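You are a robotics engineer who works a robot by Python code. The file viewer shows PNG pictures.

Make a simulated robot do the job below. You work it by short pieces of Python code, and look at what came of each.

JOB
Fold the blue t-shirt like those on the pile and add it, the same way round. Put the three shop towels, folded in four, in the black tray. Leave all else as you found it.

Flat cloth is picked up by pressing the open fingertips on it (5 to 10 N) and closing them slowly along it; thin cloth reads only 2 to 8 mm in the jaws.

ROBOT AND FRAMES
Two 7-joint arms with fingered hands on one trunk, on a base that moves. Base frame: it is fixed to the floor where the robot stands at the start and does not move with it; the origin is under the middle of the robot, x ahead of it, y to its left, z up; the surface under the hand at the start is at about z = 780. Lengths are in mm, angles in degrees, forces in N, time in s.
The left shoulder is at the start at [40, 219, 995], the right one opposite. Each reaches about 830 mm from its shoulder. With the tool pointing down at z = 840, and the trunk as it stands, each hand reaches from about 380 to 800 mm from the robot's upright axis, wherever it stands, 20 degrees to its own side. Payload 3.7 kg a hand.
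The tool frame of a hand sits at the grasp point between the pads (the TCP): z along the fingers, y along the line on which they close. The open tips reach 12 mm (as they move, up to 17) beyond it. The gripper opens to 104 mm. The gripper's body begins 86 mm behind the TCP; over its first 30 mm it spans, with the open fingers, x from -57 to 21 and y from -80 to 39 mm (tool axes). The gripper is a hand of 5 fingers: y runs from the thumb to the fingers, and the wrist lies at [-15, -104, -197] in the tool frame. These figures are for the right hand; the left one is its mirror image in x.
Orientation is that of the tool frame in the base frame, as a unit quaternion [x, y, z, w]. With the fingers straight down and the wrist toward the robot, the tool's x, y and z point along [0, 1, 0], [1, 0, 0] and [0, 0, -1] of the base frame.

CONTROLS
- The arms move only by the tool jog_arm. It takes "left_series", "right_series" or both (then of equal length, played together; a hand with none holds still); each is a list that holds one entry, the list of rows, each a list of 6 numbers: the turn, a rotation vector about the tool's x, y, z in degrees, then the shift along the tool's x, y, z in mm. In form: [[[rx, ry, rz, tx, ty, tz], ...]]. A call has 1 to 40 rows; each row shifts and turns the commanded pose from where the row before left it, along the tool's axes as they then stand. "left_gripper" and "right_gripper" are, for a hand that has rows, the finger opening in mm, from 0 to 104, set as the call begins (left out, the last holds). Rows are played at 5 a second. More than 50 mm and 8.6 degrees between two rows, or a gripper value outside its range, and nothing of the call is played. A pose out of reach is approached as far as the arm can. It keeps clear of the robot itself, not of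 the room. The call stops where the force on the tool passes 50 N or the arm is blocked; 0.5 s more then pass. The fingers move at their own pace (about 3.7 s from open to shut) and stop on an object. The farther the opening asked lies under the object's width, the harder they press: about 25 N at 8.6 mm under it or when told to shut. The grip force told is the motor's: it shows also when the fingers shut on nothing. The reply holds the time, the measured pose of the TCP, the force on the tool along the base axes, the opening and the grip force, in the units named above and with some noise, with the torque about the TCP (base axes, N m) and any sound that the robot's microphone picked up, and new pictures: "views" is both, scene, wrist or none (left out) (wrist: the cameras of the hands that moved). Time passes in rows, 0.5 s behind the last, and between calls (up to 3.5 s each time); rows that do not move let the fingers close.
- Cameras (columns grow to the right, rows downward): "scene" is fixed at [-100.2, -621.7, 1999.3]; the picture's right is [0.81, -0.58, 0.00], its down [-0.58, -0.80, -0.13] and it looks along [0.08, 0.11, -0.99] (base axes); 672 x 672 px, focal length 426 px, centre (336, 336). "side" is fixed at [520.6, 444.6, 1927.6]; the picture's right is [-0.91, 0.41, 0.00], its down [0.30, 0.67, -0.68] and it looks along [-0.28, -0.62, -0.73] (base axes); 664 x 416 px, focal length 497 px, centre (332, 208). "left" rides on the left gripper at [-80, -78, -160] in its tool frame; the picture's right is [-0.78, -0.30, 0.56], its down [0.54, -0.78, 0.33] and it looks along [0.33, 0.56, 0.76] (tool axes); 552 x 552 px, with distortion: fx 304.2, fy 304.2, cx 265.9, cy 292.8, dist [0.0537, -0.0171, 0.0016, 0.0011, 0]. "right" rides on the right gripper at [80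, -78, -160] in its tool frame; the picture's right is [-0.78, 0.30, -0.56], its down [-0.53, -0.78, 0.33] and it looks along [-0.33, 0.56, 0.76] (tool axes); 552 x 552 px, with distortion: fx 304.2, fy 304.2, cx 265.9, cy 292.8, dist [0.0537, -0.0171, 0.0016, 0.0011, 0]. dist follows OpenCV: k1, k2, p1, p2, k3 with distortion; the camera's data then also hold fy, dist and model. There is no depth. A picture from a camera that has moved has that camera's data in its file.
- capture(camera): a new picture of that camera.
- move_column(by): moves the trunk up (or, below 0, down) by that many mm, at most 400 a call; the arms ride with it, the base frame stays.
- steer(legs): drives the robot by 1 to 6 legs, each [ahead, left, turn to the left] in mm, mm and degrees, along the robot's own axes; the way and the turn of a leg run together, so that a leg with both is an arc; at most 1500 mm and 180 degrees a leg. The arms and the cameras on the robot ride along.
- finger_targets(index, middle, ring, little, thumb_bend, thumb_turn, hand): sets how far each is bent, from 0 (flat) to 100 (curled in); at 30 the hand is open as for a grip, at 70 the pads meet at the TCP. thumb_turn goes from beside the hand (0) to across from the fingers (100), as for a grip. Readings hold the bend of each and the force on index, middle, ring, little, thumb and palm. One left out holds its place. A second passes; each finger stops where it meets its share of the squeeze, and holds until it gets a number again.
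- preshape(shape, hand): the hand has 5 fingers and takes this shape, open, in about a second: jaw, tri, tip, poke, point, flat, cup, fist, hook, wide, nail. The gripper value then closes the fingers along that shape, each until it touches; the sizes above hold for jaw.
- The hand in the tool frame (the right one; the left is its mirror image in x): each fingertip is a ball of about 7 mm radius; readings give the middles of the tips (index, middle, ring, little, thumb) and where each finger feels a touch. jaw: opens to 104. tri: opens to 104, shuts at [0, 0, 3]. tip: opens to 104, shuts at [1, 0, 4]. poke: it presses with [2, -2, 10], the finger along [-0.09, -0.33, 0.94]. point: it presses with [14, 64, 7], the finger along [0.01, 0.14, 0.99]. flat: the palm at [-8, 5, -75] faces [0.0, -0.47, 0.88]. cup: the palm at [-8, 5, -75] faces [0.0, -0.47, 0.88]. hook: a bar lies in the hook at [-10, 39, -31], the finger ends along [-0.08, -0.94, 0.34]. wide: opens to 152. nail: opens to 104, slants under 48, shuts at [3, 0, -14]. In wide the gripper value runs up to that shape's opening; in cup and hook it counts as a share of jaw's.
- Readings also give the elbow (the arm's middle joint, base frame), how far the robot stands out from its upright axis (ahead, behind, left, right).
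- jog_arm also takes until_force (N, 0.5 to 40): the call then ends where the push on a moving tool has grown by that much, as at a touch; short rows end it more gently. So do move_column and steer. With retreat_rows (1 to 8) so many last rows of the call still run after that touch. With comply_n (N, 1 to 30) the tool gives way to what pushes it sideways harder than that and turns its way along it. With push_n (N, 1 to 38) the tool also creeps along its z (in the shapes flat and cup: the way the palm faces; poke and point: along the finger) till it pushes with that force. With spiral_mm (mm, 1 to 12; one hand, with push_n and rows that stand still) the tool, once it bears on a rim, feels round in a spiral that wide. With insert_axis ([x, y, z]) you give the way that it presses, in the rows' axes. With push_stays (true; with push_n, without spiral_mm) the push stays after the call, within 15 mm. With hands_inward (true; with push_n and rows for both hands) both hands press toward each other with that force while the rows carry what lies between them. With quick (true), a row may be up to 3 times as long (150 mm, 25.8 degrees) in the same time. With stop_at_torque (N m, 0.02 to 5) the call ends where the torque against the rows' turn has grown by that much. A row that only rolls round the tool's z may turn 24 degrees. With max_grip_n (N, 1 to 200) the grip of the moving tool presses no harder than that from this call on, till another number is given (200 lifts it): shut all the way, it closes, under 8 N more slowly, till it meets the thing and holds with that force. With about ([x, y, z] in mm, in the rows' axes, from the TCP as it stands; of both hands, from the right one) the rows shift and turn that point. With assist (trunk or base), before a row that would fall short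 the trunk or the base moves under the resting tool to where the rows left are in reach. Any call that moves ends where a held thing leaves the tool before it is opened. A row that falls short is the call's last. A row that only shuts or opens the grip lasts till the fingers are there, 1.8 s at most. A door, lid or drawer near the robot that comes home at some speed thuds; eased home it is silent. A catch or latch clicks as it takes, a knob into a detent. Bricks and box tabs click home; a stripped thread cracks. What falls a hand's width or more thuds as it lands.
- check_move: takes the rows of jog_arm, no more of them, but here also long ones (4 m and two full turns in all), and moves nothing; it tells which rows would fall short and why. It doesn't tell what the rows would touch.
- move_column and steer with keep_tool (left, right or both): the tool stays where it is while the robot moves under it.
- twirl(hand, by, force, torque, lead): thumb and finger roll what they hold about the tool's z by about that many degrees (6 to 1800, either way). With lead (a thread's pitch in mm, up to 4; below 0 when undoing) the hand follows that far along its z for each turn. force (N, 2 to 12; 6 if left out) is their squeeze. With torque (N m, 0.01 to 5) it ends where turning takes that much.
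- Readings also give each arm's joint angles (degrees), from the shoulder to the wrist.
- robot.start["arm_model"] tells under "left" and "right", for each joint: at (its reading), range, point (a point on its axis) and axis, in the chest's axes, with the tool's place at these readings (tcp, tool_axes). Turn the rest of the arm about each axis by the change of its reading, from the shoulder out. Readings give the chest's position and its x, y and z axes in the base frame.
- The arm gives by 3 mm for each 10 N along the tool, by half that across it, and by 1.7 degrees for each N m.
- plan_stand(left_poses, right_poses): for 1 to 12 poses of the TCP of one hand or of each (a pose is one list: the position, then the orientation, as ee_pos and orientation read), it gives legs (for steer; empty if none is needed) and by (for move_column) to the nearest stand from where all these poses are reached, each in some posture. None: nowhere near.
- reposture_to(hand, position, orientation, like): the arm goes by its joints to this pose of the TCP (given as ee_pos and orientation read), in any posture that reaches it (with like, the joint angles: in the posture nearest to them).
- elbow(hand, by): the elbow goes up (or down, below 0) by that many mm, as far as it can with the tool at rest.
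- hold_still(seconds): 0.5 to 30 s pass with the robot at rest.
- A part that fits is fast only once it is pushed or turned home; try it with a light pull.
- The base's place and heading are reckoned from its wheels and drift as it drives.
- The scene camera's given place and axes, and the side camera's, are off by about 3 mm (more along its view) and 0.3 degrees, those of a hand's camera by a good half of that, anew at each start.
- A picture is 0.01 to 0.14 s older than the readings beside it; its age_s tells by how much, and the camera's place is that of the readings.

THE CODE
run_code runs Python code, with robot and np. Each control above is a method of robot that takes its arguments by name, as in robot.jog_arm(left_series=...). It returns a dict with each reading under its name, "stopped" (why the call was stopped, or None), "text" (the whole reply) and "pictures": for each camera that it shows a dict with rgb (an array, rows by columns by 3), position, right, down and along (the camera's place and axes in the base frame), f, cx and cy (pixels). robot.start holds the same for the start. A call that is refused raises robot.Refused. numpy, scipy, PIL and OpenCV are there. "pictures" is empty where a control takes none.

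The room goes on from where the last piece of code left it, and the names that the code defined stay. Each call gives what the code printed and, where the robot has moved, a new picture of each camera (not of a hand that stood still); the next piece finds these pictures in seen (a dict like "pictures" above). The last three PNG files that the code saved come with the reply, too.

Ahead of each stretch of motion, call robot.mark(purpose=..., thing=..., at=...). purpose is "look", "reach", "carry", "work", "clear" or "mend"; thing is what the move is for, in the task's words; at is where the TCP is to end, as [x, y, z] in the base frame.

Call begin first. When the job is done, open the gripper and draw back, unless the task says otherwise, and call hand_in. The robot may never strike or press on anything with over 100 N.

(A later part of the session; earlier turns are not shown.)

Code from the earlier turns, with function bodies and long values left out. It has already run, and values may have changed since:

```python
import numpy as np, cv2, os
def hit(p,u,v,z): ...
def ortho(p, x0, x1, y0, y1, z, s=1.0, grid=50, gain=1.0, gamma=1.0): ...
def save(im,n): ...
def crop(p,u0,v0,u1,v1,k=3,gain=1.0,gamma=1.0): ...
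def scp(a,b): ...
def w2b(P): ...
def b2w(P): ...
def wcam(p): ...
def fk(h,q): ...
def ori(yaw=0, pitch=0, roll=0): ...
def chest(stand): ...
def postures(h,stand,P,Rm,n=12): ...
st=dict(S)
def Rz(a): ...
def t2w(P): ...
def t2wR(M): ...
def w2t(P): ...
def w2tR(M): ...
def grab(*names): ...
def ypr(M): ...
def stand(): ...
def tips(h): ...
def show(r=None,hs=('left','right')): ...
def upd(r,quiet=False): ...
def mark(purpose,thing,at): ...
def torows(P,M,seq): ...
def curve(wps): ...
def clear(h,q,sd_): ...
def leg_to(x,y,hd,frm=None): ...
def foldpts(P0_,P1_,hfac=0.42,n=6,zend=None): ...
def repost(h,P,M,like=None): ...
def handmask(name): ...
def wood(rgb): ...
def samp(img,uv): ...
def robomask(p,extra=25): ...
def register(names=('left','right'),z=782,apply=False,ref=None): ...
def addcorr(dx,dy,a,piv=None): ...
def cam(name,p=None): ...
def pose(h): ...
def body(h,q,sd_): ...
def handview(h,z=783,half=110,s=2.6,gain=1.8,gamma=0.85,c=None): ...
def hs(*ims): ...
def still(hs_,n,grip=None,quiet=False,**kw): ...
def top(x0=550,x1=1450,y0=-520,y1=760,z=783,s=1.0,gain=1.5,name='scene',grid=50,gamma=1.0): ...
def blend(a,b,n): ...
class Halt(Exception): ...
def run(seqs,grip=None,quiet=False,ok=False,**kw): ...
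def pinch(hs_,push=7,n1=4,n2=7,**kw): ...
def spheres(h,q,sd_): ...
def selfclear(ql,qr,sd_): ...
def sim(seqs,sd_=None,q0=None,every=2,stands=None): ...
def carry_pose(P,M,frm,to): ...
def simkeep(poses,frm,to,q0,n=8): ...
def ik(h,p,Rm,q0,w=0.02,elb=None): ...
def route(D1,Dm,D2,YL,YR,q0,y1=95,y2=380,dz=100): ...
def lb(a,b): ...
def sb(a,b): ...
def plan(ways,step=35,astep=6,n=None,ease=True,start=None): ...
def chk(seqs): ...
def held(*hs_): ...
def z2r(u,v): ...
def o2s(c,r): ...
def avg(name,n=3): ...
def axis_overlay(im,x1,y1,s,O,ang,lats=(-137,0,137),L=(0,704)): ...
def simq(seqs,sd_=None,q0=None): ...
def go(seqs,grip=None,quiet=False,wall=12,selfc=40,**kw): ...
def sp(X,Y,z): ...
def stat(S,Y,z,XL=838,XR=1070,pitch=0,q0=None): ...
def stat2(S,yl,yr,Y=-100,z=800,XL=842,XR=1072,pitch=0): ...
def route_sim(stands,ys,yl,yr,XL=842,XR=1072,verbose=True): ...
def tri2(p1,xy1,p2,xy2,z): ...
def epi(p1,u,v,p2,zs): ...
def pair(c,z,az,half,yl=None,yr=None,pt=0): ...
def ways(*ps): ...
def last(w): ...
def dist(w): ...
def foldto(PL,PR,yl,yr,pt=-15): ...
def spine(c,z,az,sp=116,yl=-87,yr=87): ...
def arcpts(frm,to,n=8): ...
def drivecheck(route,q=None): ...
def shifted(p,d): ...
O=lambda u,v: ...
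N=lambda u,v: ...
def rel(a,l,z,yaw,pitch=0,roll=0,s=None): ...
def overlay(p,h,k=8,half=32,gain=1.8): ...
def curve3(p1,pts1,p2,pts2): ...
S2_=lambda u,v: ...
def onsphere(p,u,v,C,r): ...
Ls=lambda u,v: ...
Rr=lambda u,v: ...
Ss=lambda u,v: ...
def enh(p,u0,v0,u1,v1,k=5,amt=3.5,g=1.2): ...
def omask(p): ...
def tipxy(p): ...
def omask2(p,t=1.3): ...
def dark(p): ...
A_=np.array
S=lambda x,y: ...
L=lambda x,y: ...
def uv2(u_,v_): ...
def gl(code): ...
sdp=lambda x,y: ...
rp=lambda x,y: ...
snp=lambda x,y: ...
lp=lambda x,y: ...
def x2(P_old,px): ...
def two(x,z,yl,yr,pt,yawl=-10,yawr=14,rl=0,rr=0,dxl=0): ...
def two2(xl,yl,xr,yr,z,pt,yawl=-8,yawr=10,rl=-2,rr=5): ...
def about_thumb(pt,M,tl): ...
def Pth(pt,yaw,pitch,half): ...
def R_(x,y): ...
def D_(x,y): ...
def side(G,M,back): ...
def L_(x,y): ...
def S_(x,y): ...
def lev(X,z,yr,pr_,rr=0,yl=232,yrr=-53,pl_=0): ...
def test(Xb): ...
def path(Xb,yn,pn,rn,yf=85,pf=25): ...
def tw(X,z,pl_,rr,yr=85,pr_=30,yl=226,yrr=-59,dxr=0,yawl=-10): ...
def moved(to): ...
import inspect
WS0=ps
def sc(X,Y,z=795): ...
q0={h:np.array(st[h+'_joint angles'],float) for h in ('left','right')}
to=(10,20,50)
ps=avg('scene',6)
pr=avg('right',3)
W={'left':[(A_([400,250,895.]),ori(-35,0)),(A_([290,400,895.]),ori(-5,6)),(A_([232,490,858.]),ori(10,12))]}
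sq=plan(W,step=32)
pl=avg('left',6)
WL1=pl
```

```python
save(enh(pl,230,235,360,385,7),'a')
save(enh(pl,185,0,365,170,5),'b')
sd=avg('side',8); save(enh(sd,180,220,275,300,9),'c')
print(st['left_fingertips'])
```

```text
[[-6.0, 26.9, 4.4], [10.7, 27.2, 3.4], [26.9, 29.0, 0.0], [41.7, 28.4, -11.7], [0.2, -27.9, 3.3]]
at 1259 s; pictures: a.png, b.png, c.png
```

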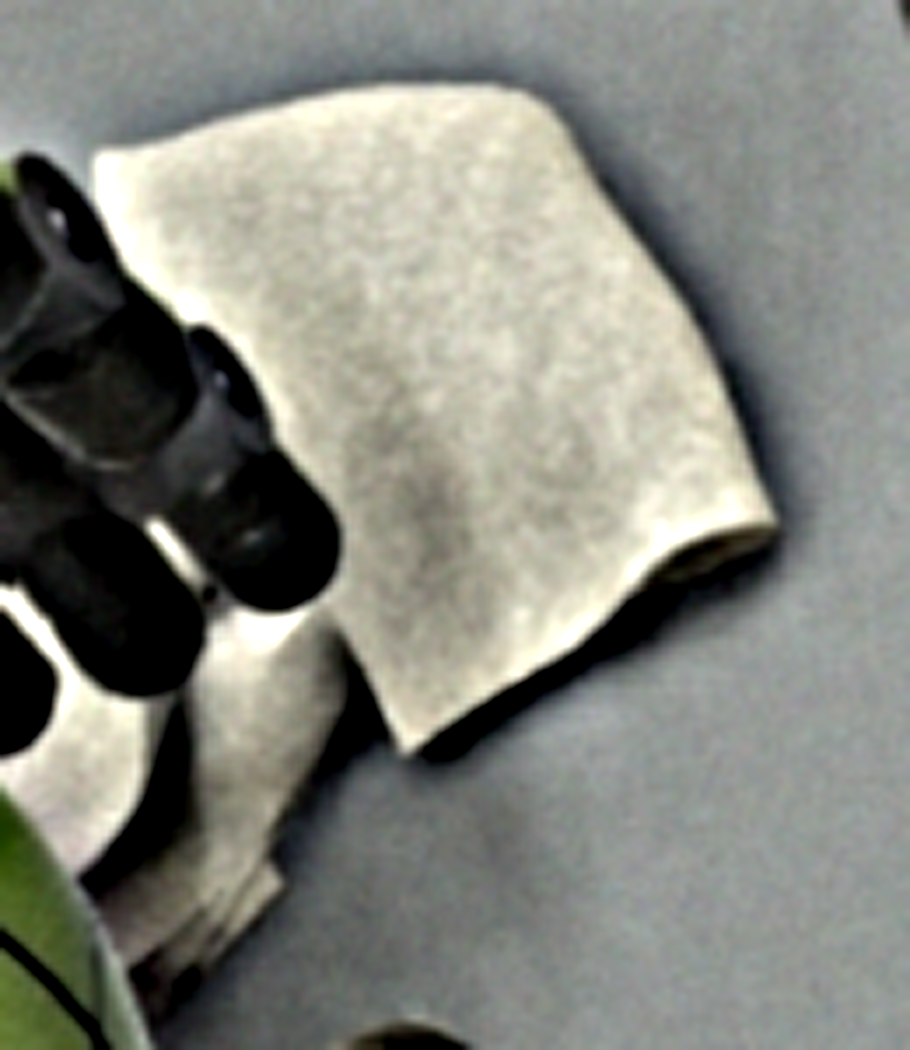

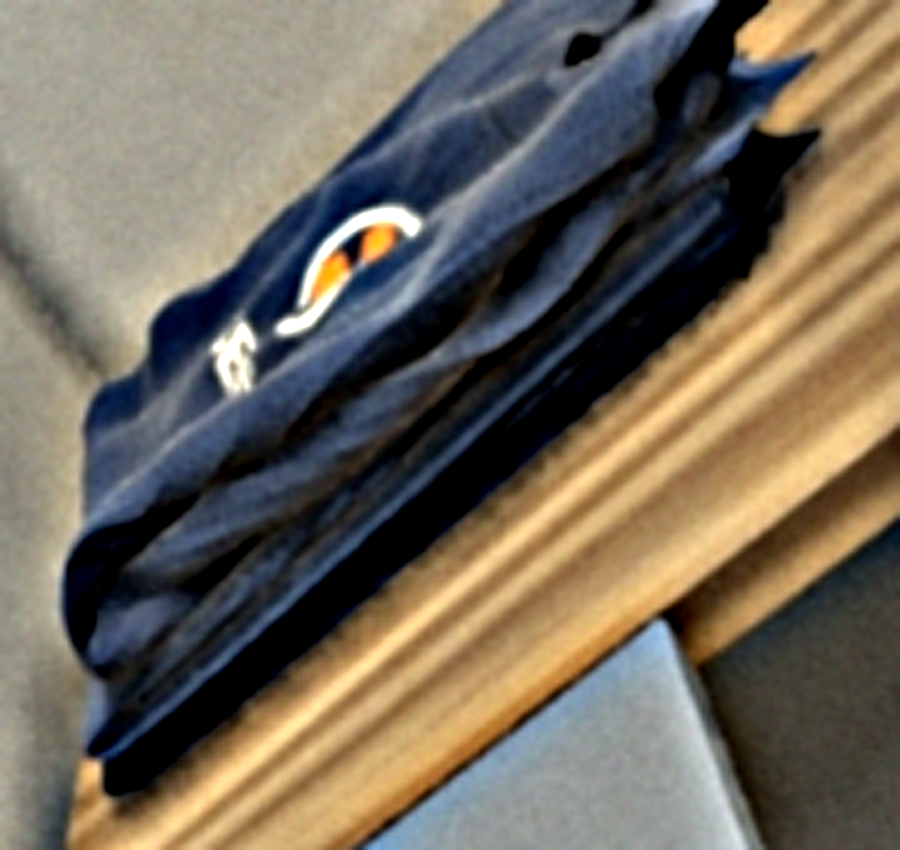

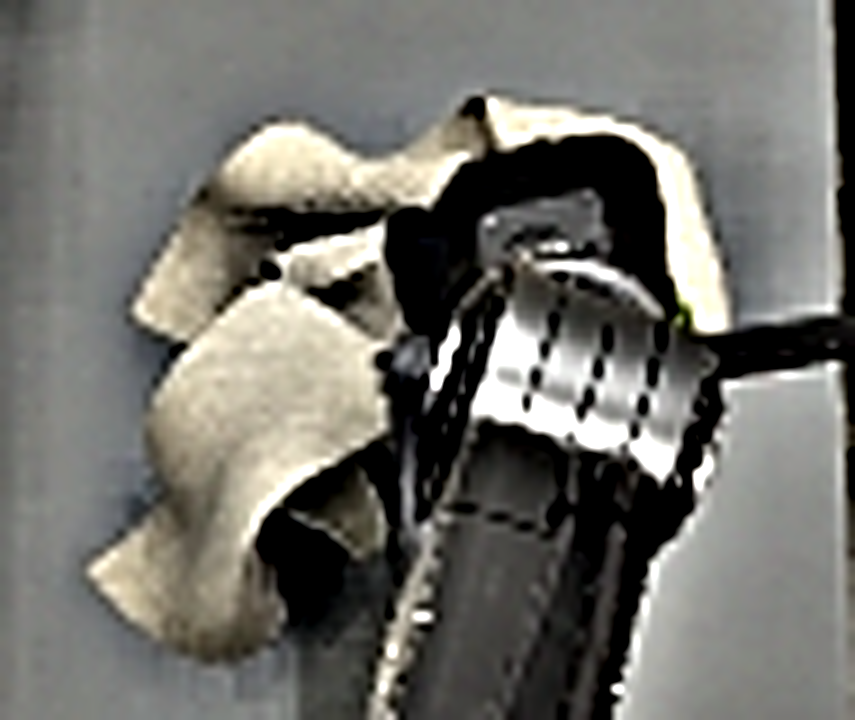

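```python
C=hit(pl,230+405/7,235+755/7,786); E=hit(pl,230+590/7,235+640/7,788); print(C,E)
e1=A_([np.cos(np.radians(14)),np.sin(np.radians(14)),0]); e2=A_([e1[1],-e1[0],0])
T=A_(C)+e1*7+e2*17
G=T+e1*28; G[2]=797; print(T,G)
M=ori(14,5)
W={'left':[(G+[-18,-5,42],ori(13,8)),(G+[0,0,17],M)]}
sq=plan(W,step=16)
mark('reach','white shop towel',G)
go(sq,selfc=12,grip={'left':42})
pl=avg('left',4)
save(enh(pl,190,240,400,450,4),'a')
print(tips('left').round())
```

```text
[281.58723524 521.73182034 786.        ] [285.89742217 491.67443051 788.        ]
[292.49197755 506.93024626 786.        ] [319.66025789 513.70405934 797.        ]
sim left 9 rows (87, 'palm-shelf', 8) ikerr 0.0 q [76, 37, -98, 87, 59, -35, 30] elb [ -81.  494. 1087.]
   self (244, 'Lcam-chest', 0)
t 1260.9 stand [  27.    11.4   49.7 1153.6] out [640.0, 350.0, 460.0, 510.0] 
left [320.2 513.6 814. ] ypr [14.1  5.  -0. ] F [0.4 0.  0.7] w 41.1 g 0.1 ff [0.0, 0.0, 0.0, 0.1, 0.0, 0.1] elb [ -82.  492. 1090.] q [77, 37, -98, 88, 58, -35, 31]
right [551.9 275.1 881.4] ypr [128.1  -0.2   0. ] F [-0.3 -1.1 -0.9] w 23.7 g 0.2 ff [0.0, 0.1, 0.0, 0.1, 0.0, 0.0] elb [ 532.  -74. 1117.] q [80, 48, -88, 73, 118, -63, -63]
[[349. 515. 812.]
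 [345. 531. 813.]
 [341. 547. 816.]
 [337. 561. 829.]
 [292. 507. 809.]]
at 1261 s; pictures: scene, left, side, a.png
```

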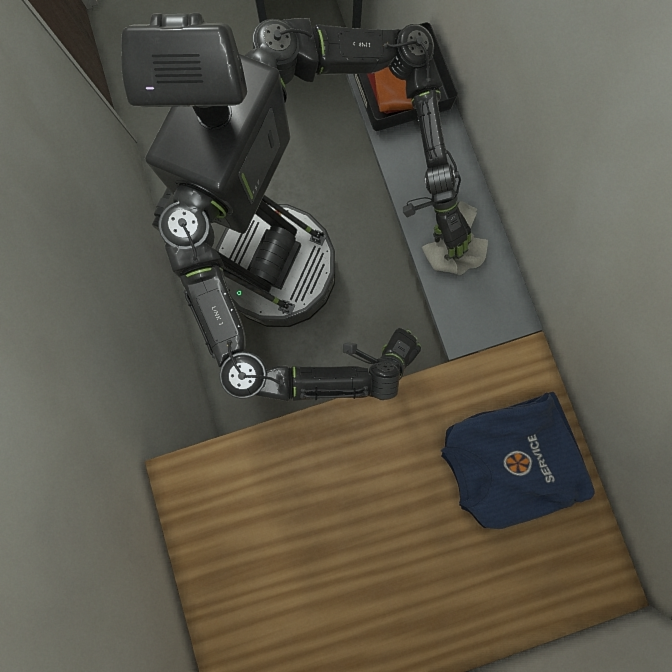

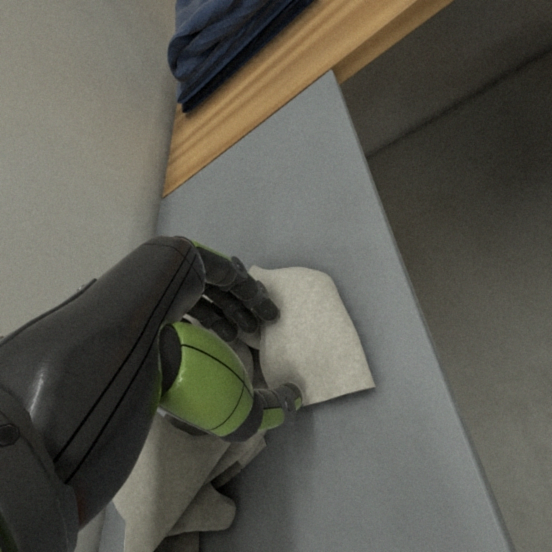

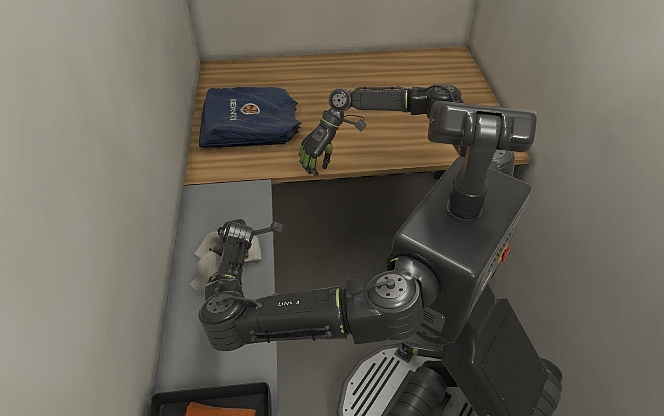

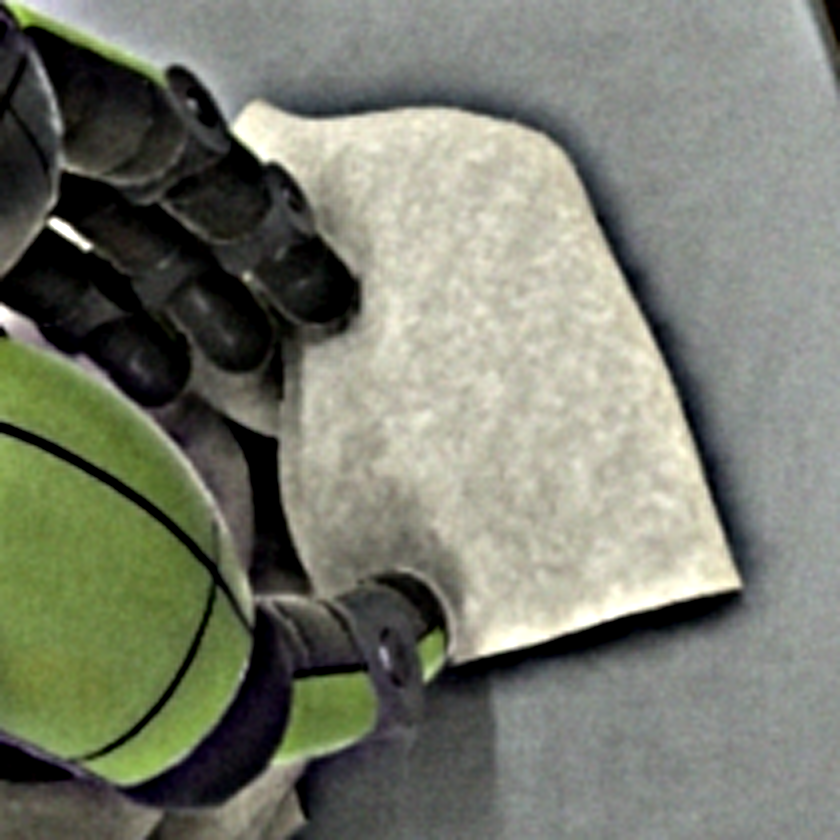

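```python
ps=avg('scene',6); sd=avg('side',6)
save(np.hstack([ortho(pl,250,410,440,580,z,3.5,25,1.2) for z in (786,800)]+[ortho(WL1,250,410,440,580,786,3.5,25,1.2)]),'a')
save(np.hstack([ortho(p,250,410,440,580,786,3.5,25,1.2) for p in (ps,WS0,sd)]),'b')
print(pl['position'])
```

```text
[251.77382333 413.68804037 966.8       ]
at 1261 s; pictures: a.png, b.png
```

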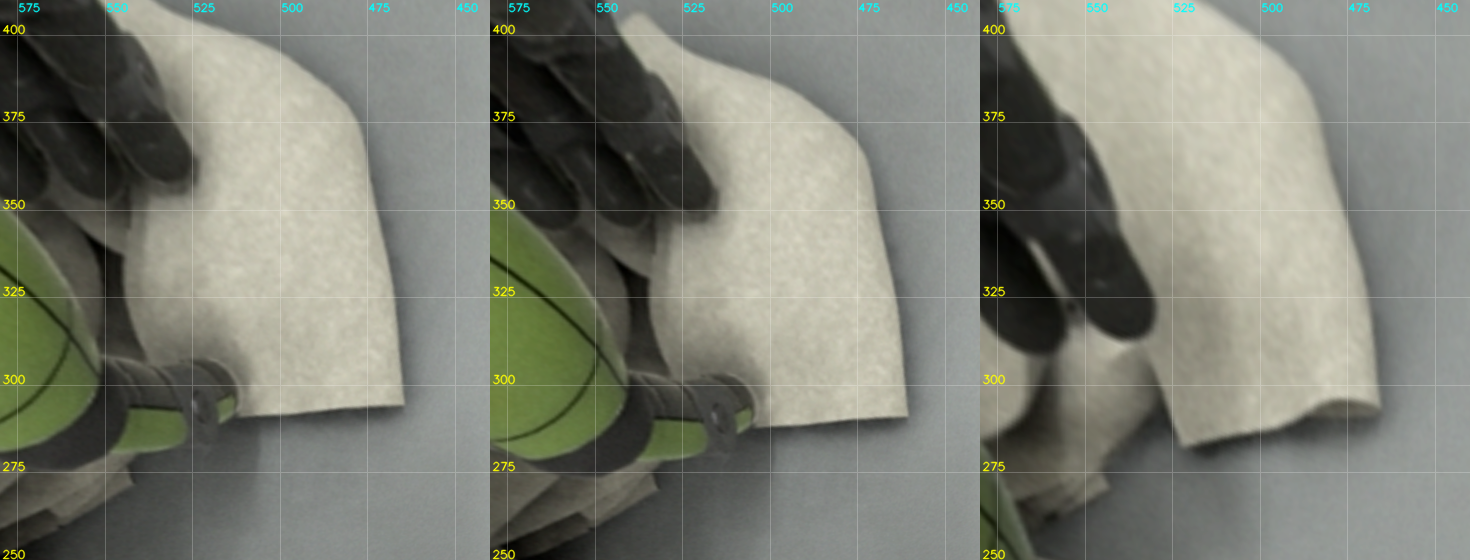

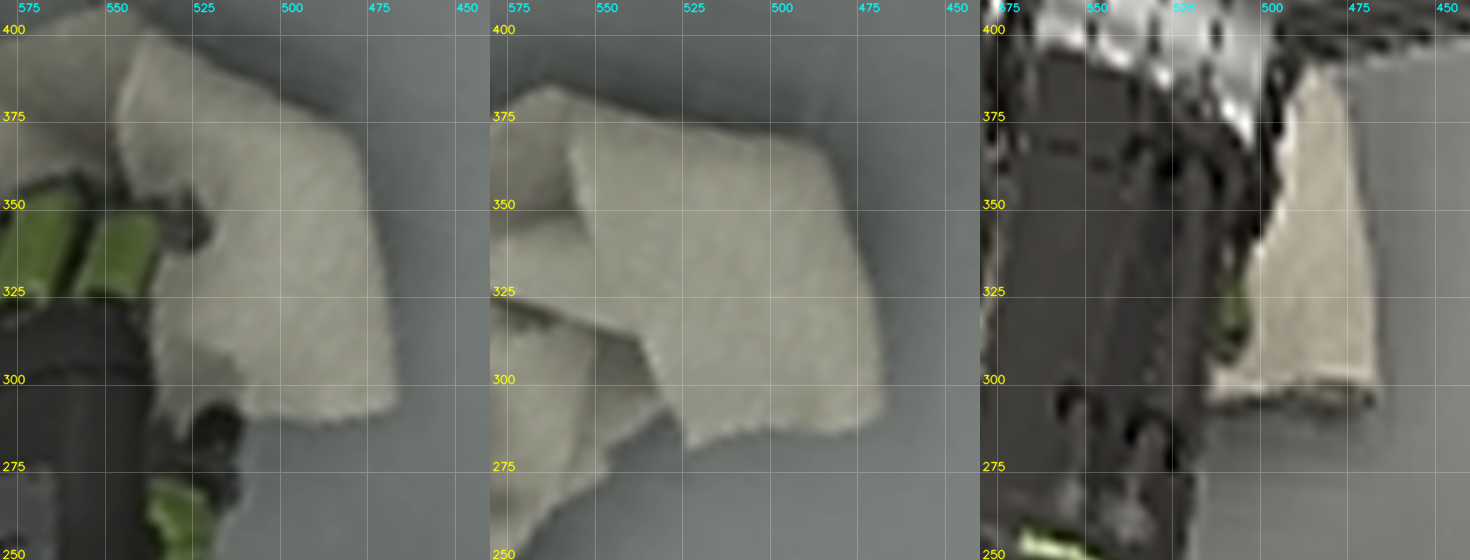

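```python
def bythumb(T,M,w): return (A_(T,float)-M@A_([0,-(w/2+7.5),3.3]),M)
M1=ori(12,10); M2=ori(10,19)
W={'left':[bythumb([279,505,802],M1,57),bythumb([278,504,789],M2,58)]}
sq=plan(W,step=4,astep=2.5); print(len(sq['left']))
mark('reach','white shop towel',W['left'][-1][0])
go(sq,selfc=12,grip={'left':58},until_force=3,ok=True)
pl=avg('left',4); sd=avg('side',6); ps=avg('scene',6)
save(enh(pl,190,240,420,470,4),'a')
save(np.hstack([ortho(p,250,410,440,580,788,3.5,25,1.2) for p in (pl,ps,sd)]),'b')
print(tips('left').round(1))
```

```text
8
sim left 8 rows (69, 'palm-shelf', 7) ikerr 0.0 q [65, 44, -91, 92, 40, -20, 35] elb [-129.  484. 1048.]
   self (254, 'Lif-Rif', 0)
  > left_touch: [-, -, -, -, [-4.1, -40.8, 11.7]]
  > stopped in row 8 (left hand): the force on the tool changed by as much as was asked; the commanded pose now lies on the row's line, as far along as the tool got
t 1263.3 stand [  27.    11.4   49.7 1153.7] out [630.0, 350.0, 490.0, 510.0] STOPPED: stopped in row 8 (left hand): the force on the tool changed by as much as was asked; the commanded pose now lies on the row's line, as far along as the tool got
left [311.  510.4 804.7] ypr [10.  18.6 -0.1] F [0.2 0.6 1.7] w 57.0 g 0.0 ff [0.0, 0.0, 0.1, 0.0, 1.0, 0.0] elb [-130.  483. 1053.] q [66, 44, -92, 92, 41, -20, 35]
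right [551.8 275.1 881.5] ypr [128.1  -0.2   0. ] F [-0.2 -1.1 -0.9] w 23.7 g 0.0 ff [0.0, 0.0, 0.0, 0.0, 0.0, 0.0] elb [ 532.  -74. 1117.] q [80, 48, -88, 73, 118, -63, -63]
[[347.5 510.8 813. ]
 [344.4 527.9 812.4]
 [340.8 543.4 816.2]
 [335.5 557.6 828.5]
 [276.9 504.7 790.2]]
at 1263 s; pictures: scene, left, side, a.png, b.png
```

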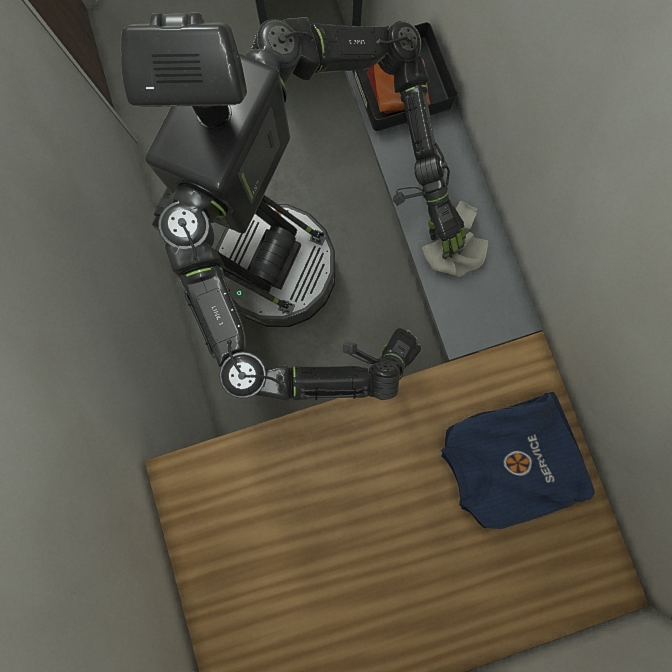

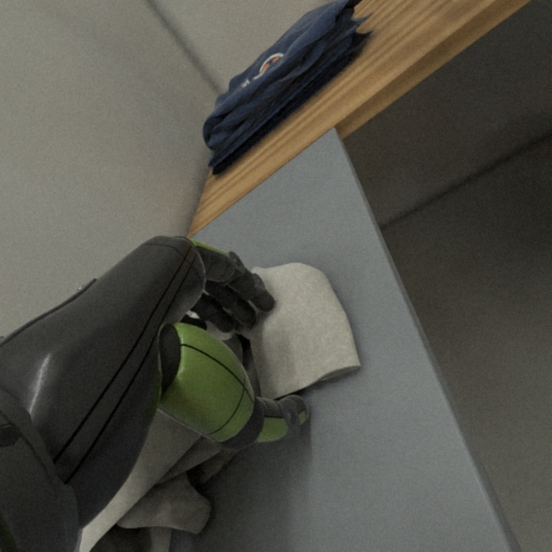

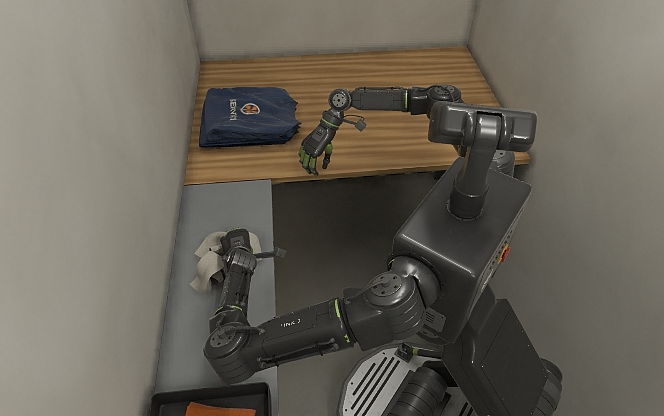

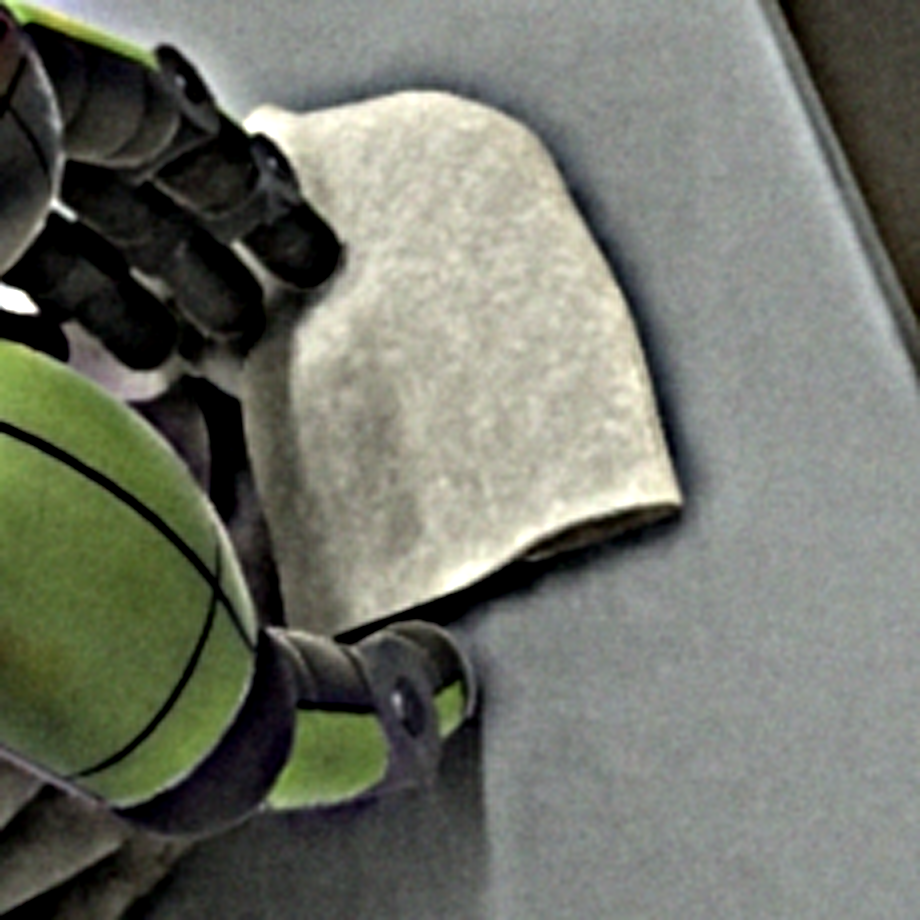

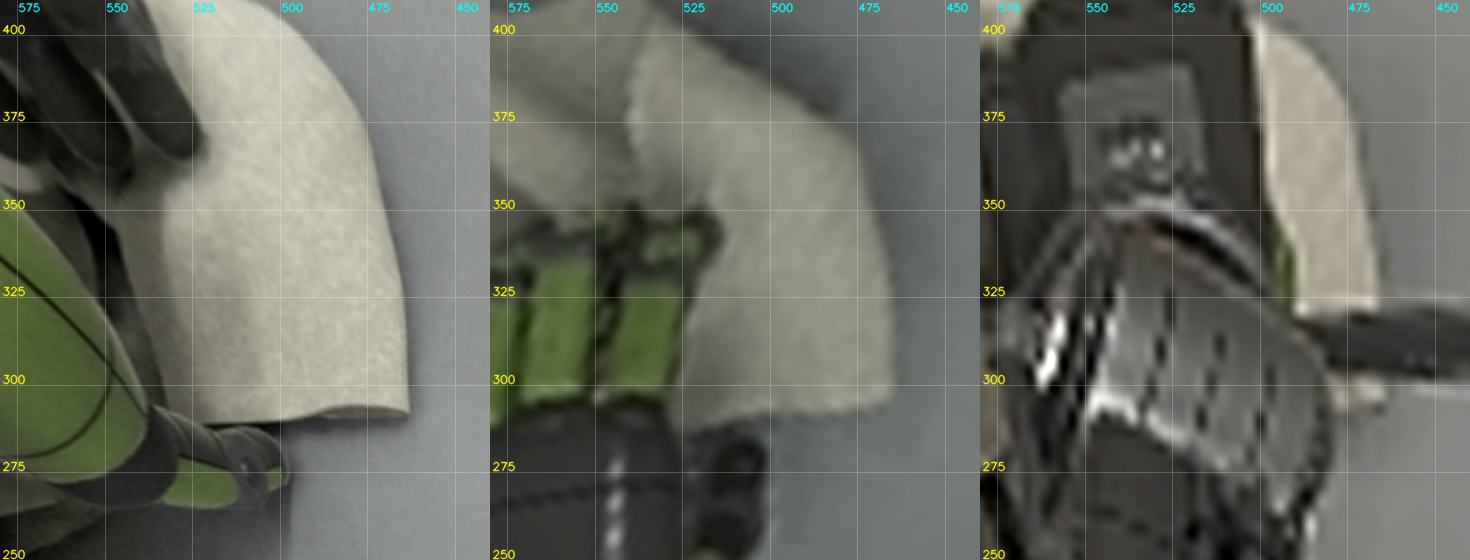

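```python
M2=pose('left')[1]
W={'left':[bythumb([290,506.5,790],M2,30)]}
print(W['left'][0][0],pose('left')[0])
sq=plan(W,n=5,ease=False)
mark('reach','white shop towel',W['left'][-1][0])
go(sq,selfc=12,grip={'left':30})
pl=avg('left',4)
save(enh(pl,190,240,420,470,4),'a')
print(tips('left').round(1))
```

```text
[309.97228983 510.02398747 800.28732964] [310.99477926 510.43910433 804.7       ]
sim left 5 rows (66, 'palm-shelf', 4) ikerr 0.0 q [65, 43, -92, 92, 41, -20, 35] elb [-128.  485. 1049.]
   self (261, 'Lif-Rif', 0)
  > stopped in row 5 (left hand): the held thing left the tool; the commanded pose is now the measured one
t 1265.2 stand [  27.    11.4   49.7 1153.7] out [620.0, 350.0, 490.0, 510.0] STOPPED: stopped in row 5 (left hand): the held thing left the tool; the commanded pose is now the measured one
left [310.4 510.4 800.3] ypr [10.  18.7  0. ] F [-0.4  0.7  2. ] w 25.2 g 0.1 ff [0.0, 0.0, 0.1, 0.0, 0.0, 0.0] elb [-129.  483. 1050.] q [65, 44, -91, 92, 40, -20, 35]
right [551.8 275.1 881.5] ypr [128.   -0.2   0. ] F [-0.4 -1.2 -0.9] w 23.7 g 0.1 ff [0.0, 0.0, 0.0, 0.1, 0.1, 0.1] elb [ 532.  -74. 1117.] q [80, 48, -88, 73, 118, -63, -63]
Traceback (most recent call last):
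  File "code436", line 6, in <module>
    go(sq,selfc=12,grip={'left':30})
    ~~^^^^^^^^^^^^^^^^^^^^^^^^^^^^^^
  File "code121", line 12, in go
    chk(seqs); return run(seqs,grip=grip,quiet=quiet,**kw)
                      ~~~^^^^^^^^^^^^^^^^^^^^^^^^^^^^^^^^^
  File "code28", line 9, in run
    raise Halt(str(r['stopped']))
Halt: stopped in row 5 (left hand): the held thing left the tool; the commanded pose is now the measured one
at 1265 s; pictures: scene, left, side
```

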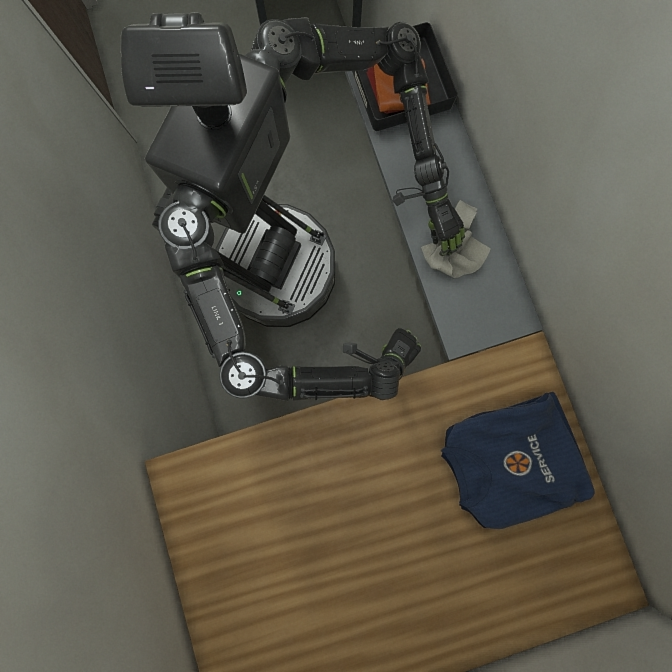

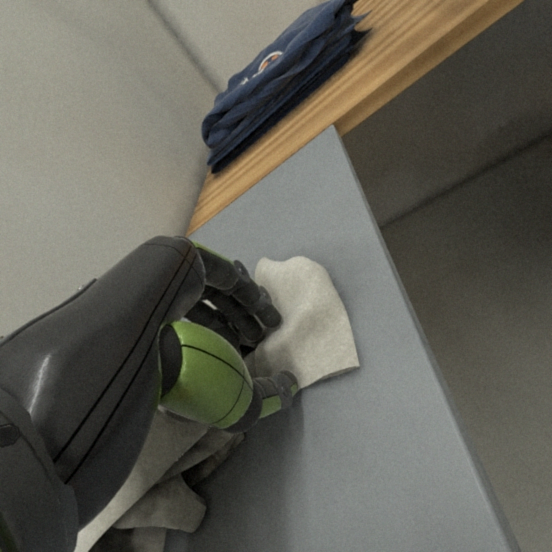

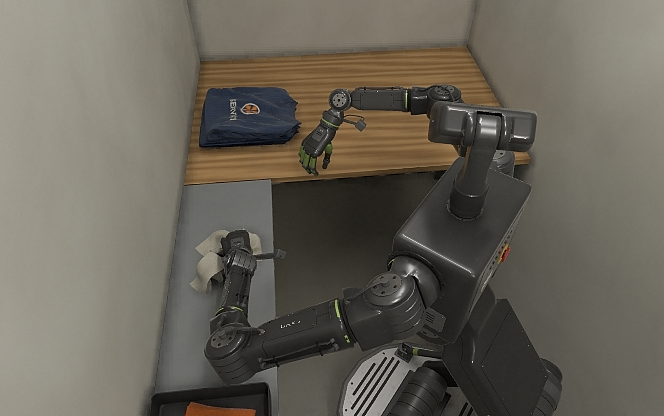

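```python
pl=avg('left',4)
save(enh(pl,210,240,400,430,5),'a')
print(tips('left').round(1), st['left_fingertips'])
```

```text
[[332.3 508.4 803.6]
 [329.2 525.7 803.5]
 [325.1 540.  807.2]
 [321.5 555.8 819.3]
 [292.  506.7 790.8]] [[-5.7, 21.2, 3.7], [11.8, 21.1, 3.8], [26.6, 20.8, -0.2], [42.8, 23.9, -12.0], [-0.4, -20.8, 3.0]]
at 1266 s; pictures: a.png
```

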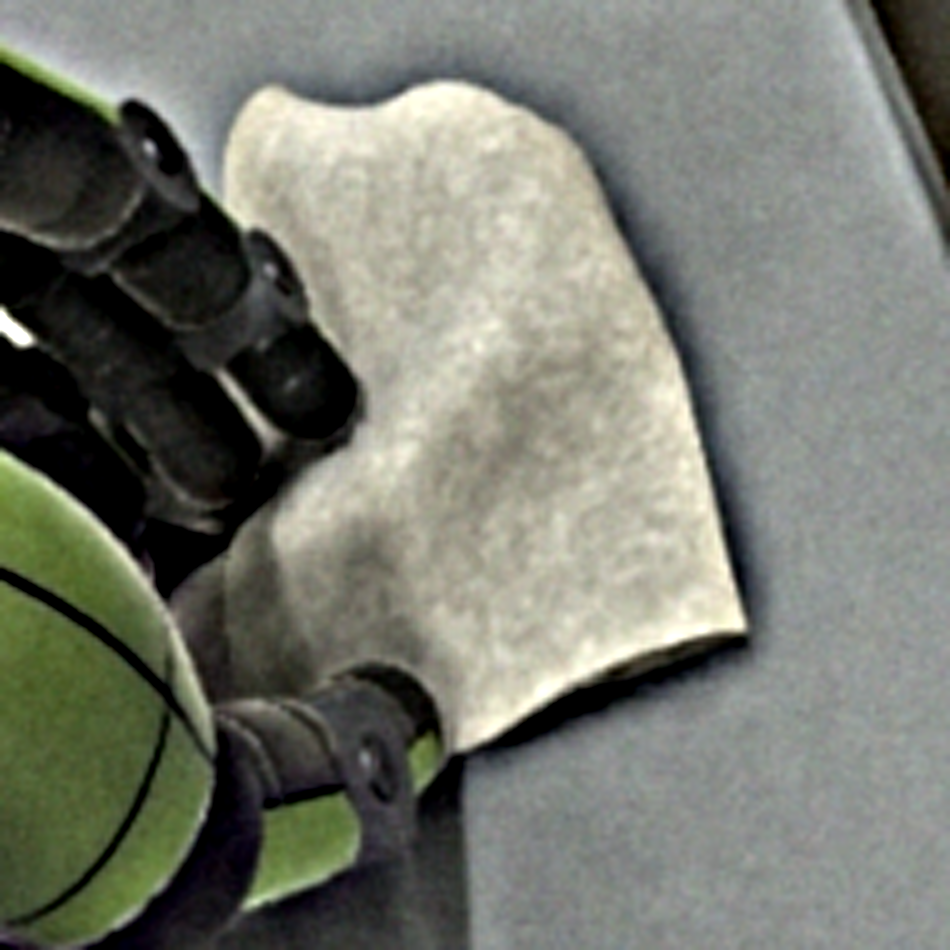

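```python
M2=ori(10,16)
W={'left':[bythumb([297,507.5,789],M2,2)]}
print(W['left'][0][0],pose('left')[0])
sq=plan(W,n=5,ease=False); sq['left']+= [sq['left'][-1]]*3
mark('reach','white shop towel',W['left'][-1][0])
go(sq,selfc=12,grip={'left':0},ok=True)
pl=avg('left',4)
save(enh(pl,210,240,400,430,5),'a')
print(tips('left').round(1), st['left_fingertips'])
```

```text
[304.1508084  508.76088045 794.51508112] [310.39019704 510.37216902 800.3       ]
sim left 8 rows (62, 'palm-shelf', 4) ikerr 0.0 q [67, 43, -94, 92, 43, -21, 34] elb [-125.  487. 1055.]
   self (264, 'Lif-Rif', 0)
t 1267.7 stand [  27.    11.4   49.7 1153.8] out [610.0, 350.0, 490.0, 510.0] 
left [304.7 509.  797.5] ypr [ 9.9 16.4  0. ] F [-0.4  0.7  4.9] w 0.0 g 25.0 ff [0.1, 0.0, 0.0, 0.0, 0.0, 0.1] elb [-128.  485. 1057.] q [67, 44, -94, 92, 44, -21, 34]
right [551.8 275.  881.5] ypr [ 1.281e+02 -1.000e-01 -1.000e-01] F [-0.4 -1.1 -0.8] w 23.7 g 0.0 ff [0.0, 0.0, 0.0, 0.1, 0.0, 0.0] elb [ 531.  -73. 1117.] q [80, 48, -88, 73, 118, -63, -63]
[[309.6 504.4 794.7]
 [307.7 518.3 793.2]
 [301.4 536.3 796.9]
 [296.  550.6 809.8]
 [296.7 508.4 790.2]] [[-5.3, 3.1, 3.8], [8.7, 3.2, 5.4], [27.5, 1.3, 1.0], [42.5, 2.1, -12.2], [0.8, -9.7, 4.8]]
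at 1268 s; pictures: scene, left, side, a.png
```

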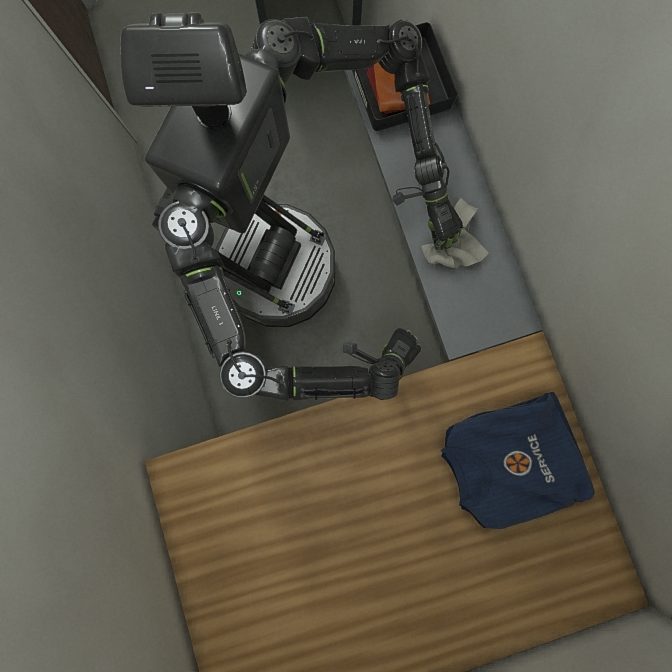

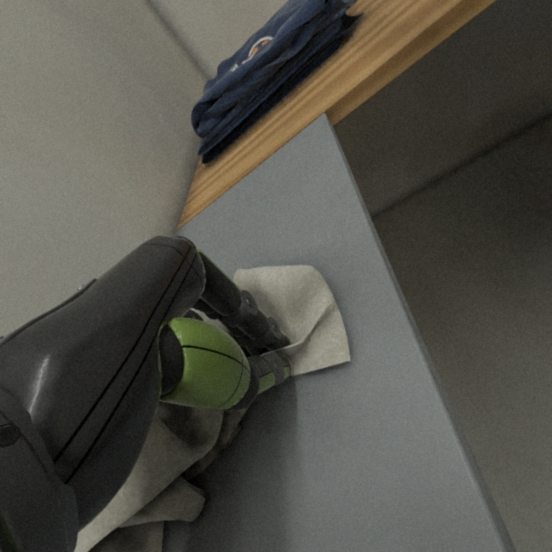

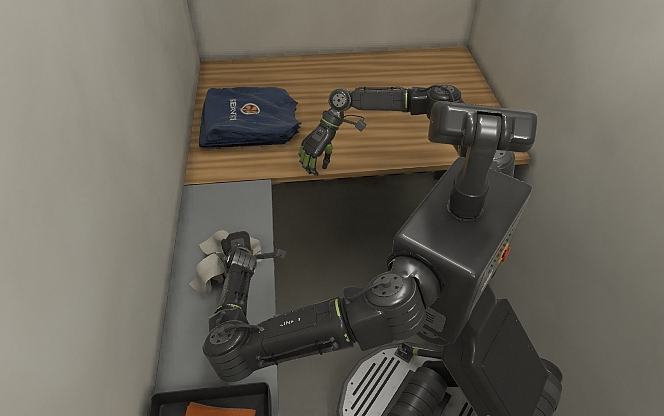

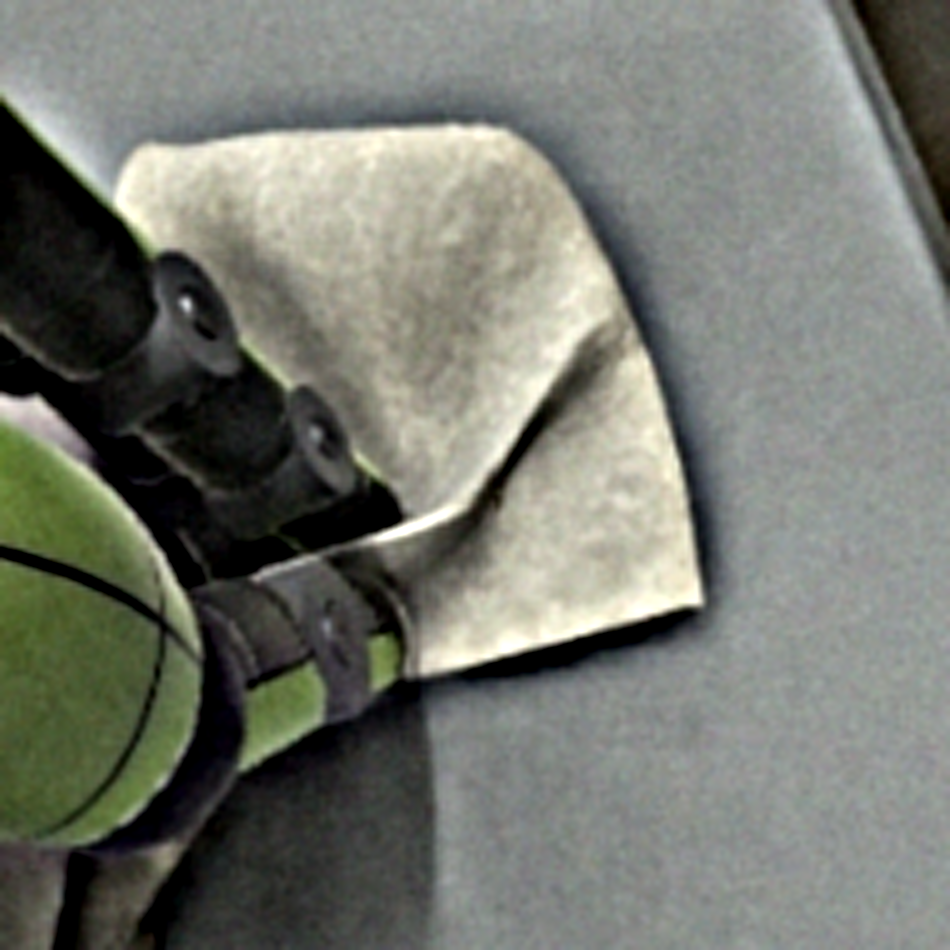

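```python
W={'left':[(A_([305,509,830.]),ori(10,14)),(A_([305,520,950.]),ori(8,10)),(A_([305,520,1080.]),ori(6,8)),(A_([305,510,1200.]),ori(5,8))]}
sq=plan(W,step=30); print(len(sq['left']))
mark('carry','white shop towel',[305,510,1248])
go(sq,selfc=12)
if held('left'): upd(robot.move_column(by=48))
pl=avg('left',3); pr=avg('right',3); sd=avg('side',4); ps=avg('scene',4)
save(np.hstack([pl['rgb'],pr['rgb']]),'a')
save(enh(sd,130,130,330,330,4),'b')
```

```text
17
sim left 17 rows (77, 'palm-shelf', 0) ikerr 0.0 q [112, 37, -81, 80, 102, -69, 3] elb [ -89.  485. 1255.]
   self (255, 'Lif-Rif', 2)
t 1271.6 stand [  27.    11.4   49.7 1153.9] out [620.0, 350.0, 460.0, 510.0] 
left [ 306.4  510.  1197. ] ypr [ 5.3  7.7 -0.2] F [0.1 0.3 0. ] w 0.0 g 24.7 ff [0.1, 0.0, 0.0, 0.0, 0.1, 0.0] elb [ -94.  480. 1265.] q [114, 37, -85, 80, 105, -67, 3]
right [551.9 275.  881.5] ypr [ 1.281e+02 -1.000e-01 -1.000e-01] F [-0.3 -0.9 -0.9] w 23.7 g 0.0 ff [0.0, 0.0, 0.0, 0.1, 0.1, 0.0] elb [ 532.  -73. 1117.] q [80, 48, -88, 73, 118, -63, -63]
t 1273.0 stand [  27.    11.4   49.7 1201.3] out [620.0, 320.0, 460.0, 510.0] 
left [ 307.2  510.6 1244.4] ypr [ 5.3  7.7 -0.2] F [ 0.4  0.1 -0.1] w 0.0 g 25.1 ff [0.0, 0.0, 0.0, 0.0, 0.1, 0.0] elb [ -94.  479. 1313.] q [114, 37, -85, 80, 105, -67, 3]
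right [551.9 275.8 928.3] ypr [ 1.281e+02 -1.000e-01 -1.000e-01] F [-0.  -0.6 -0.3] w 23.7 g 0.0 ff [0.1, 0.1, 0.1, 0.0, 0.0, 0.1] elb [ 532.  -74. 1165.] q [81, 48, -88, 73, 118, -63, -63]
at 1273 s; pictures: scene, right, left, side, a.png, b.png
```

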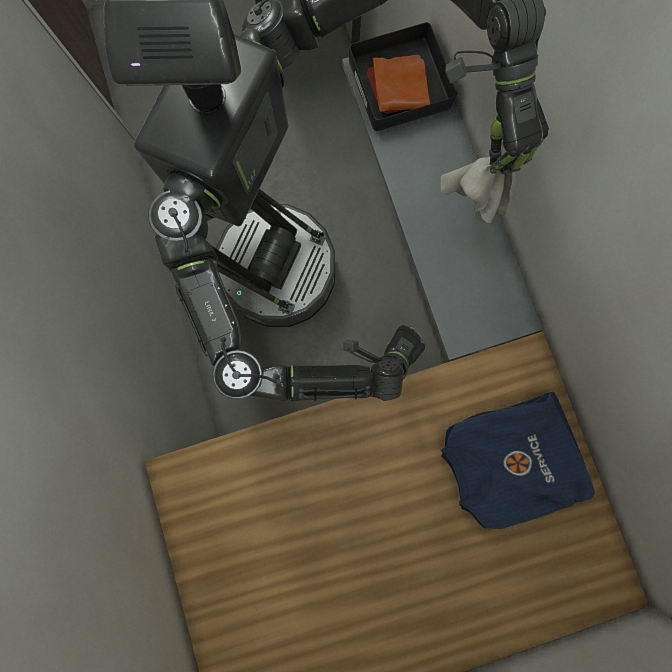

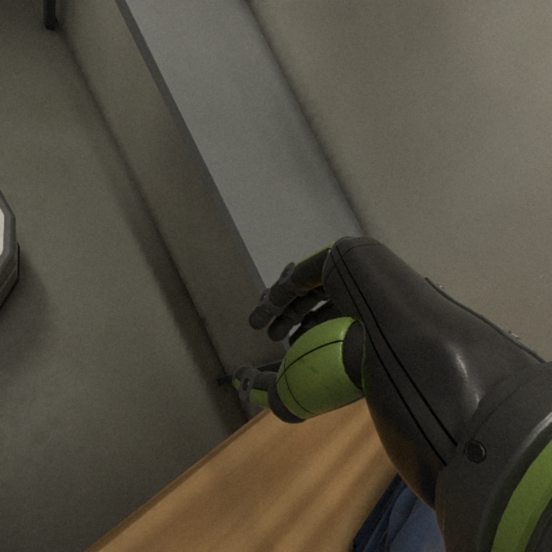

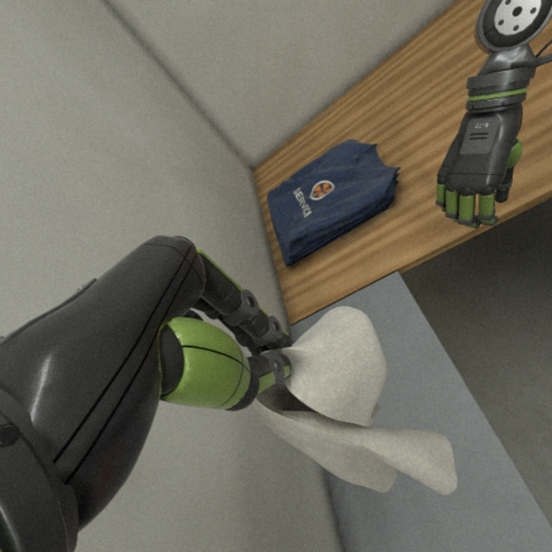

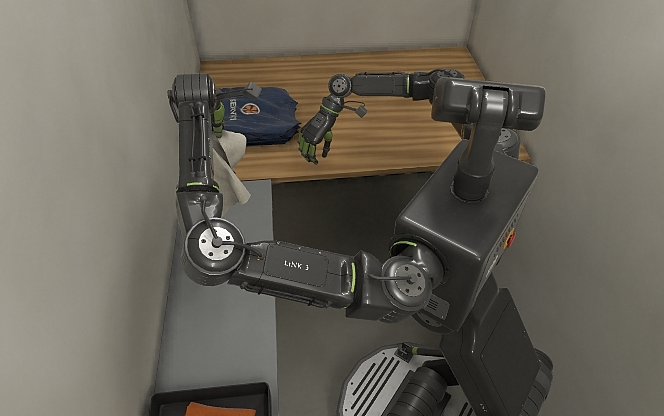

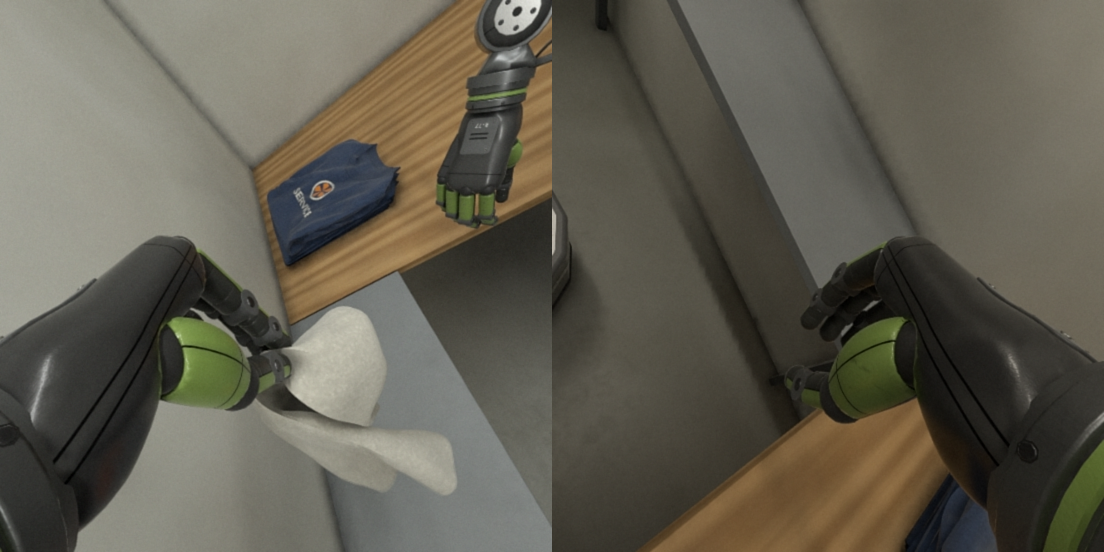

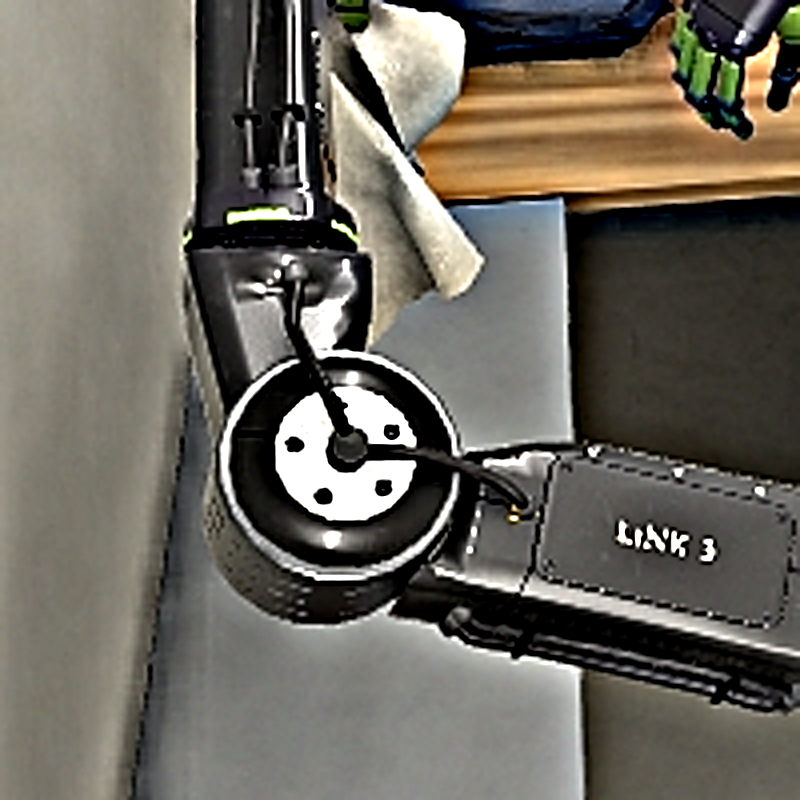

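```python
pl=avg('left',6); ps=avg('scene',8)
save(enh(pl,230,280,480,510,4),'a')
save(enh(ps,425,130,545,240,8),'b')
print(st['left_fingertips'])
```

```text
[[-7.0, 3.0, 4.0], [8.6, 3.5, 6.5], [27.5, 1.3, 1.0], [41.3, 2.0, -13.4], [0.0, -10.2, 3.7]]
at 1273 s; pictures: a.png, b.png
```

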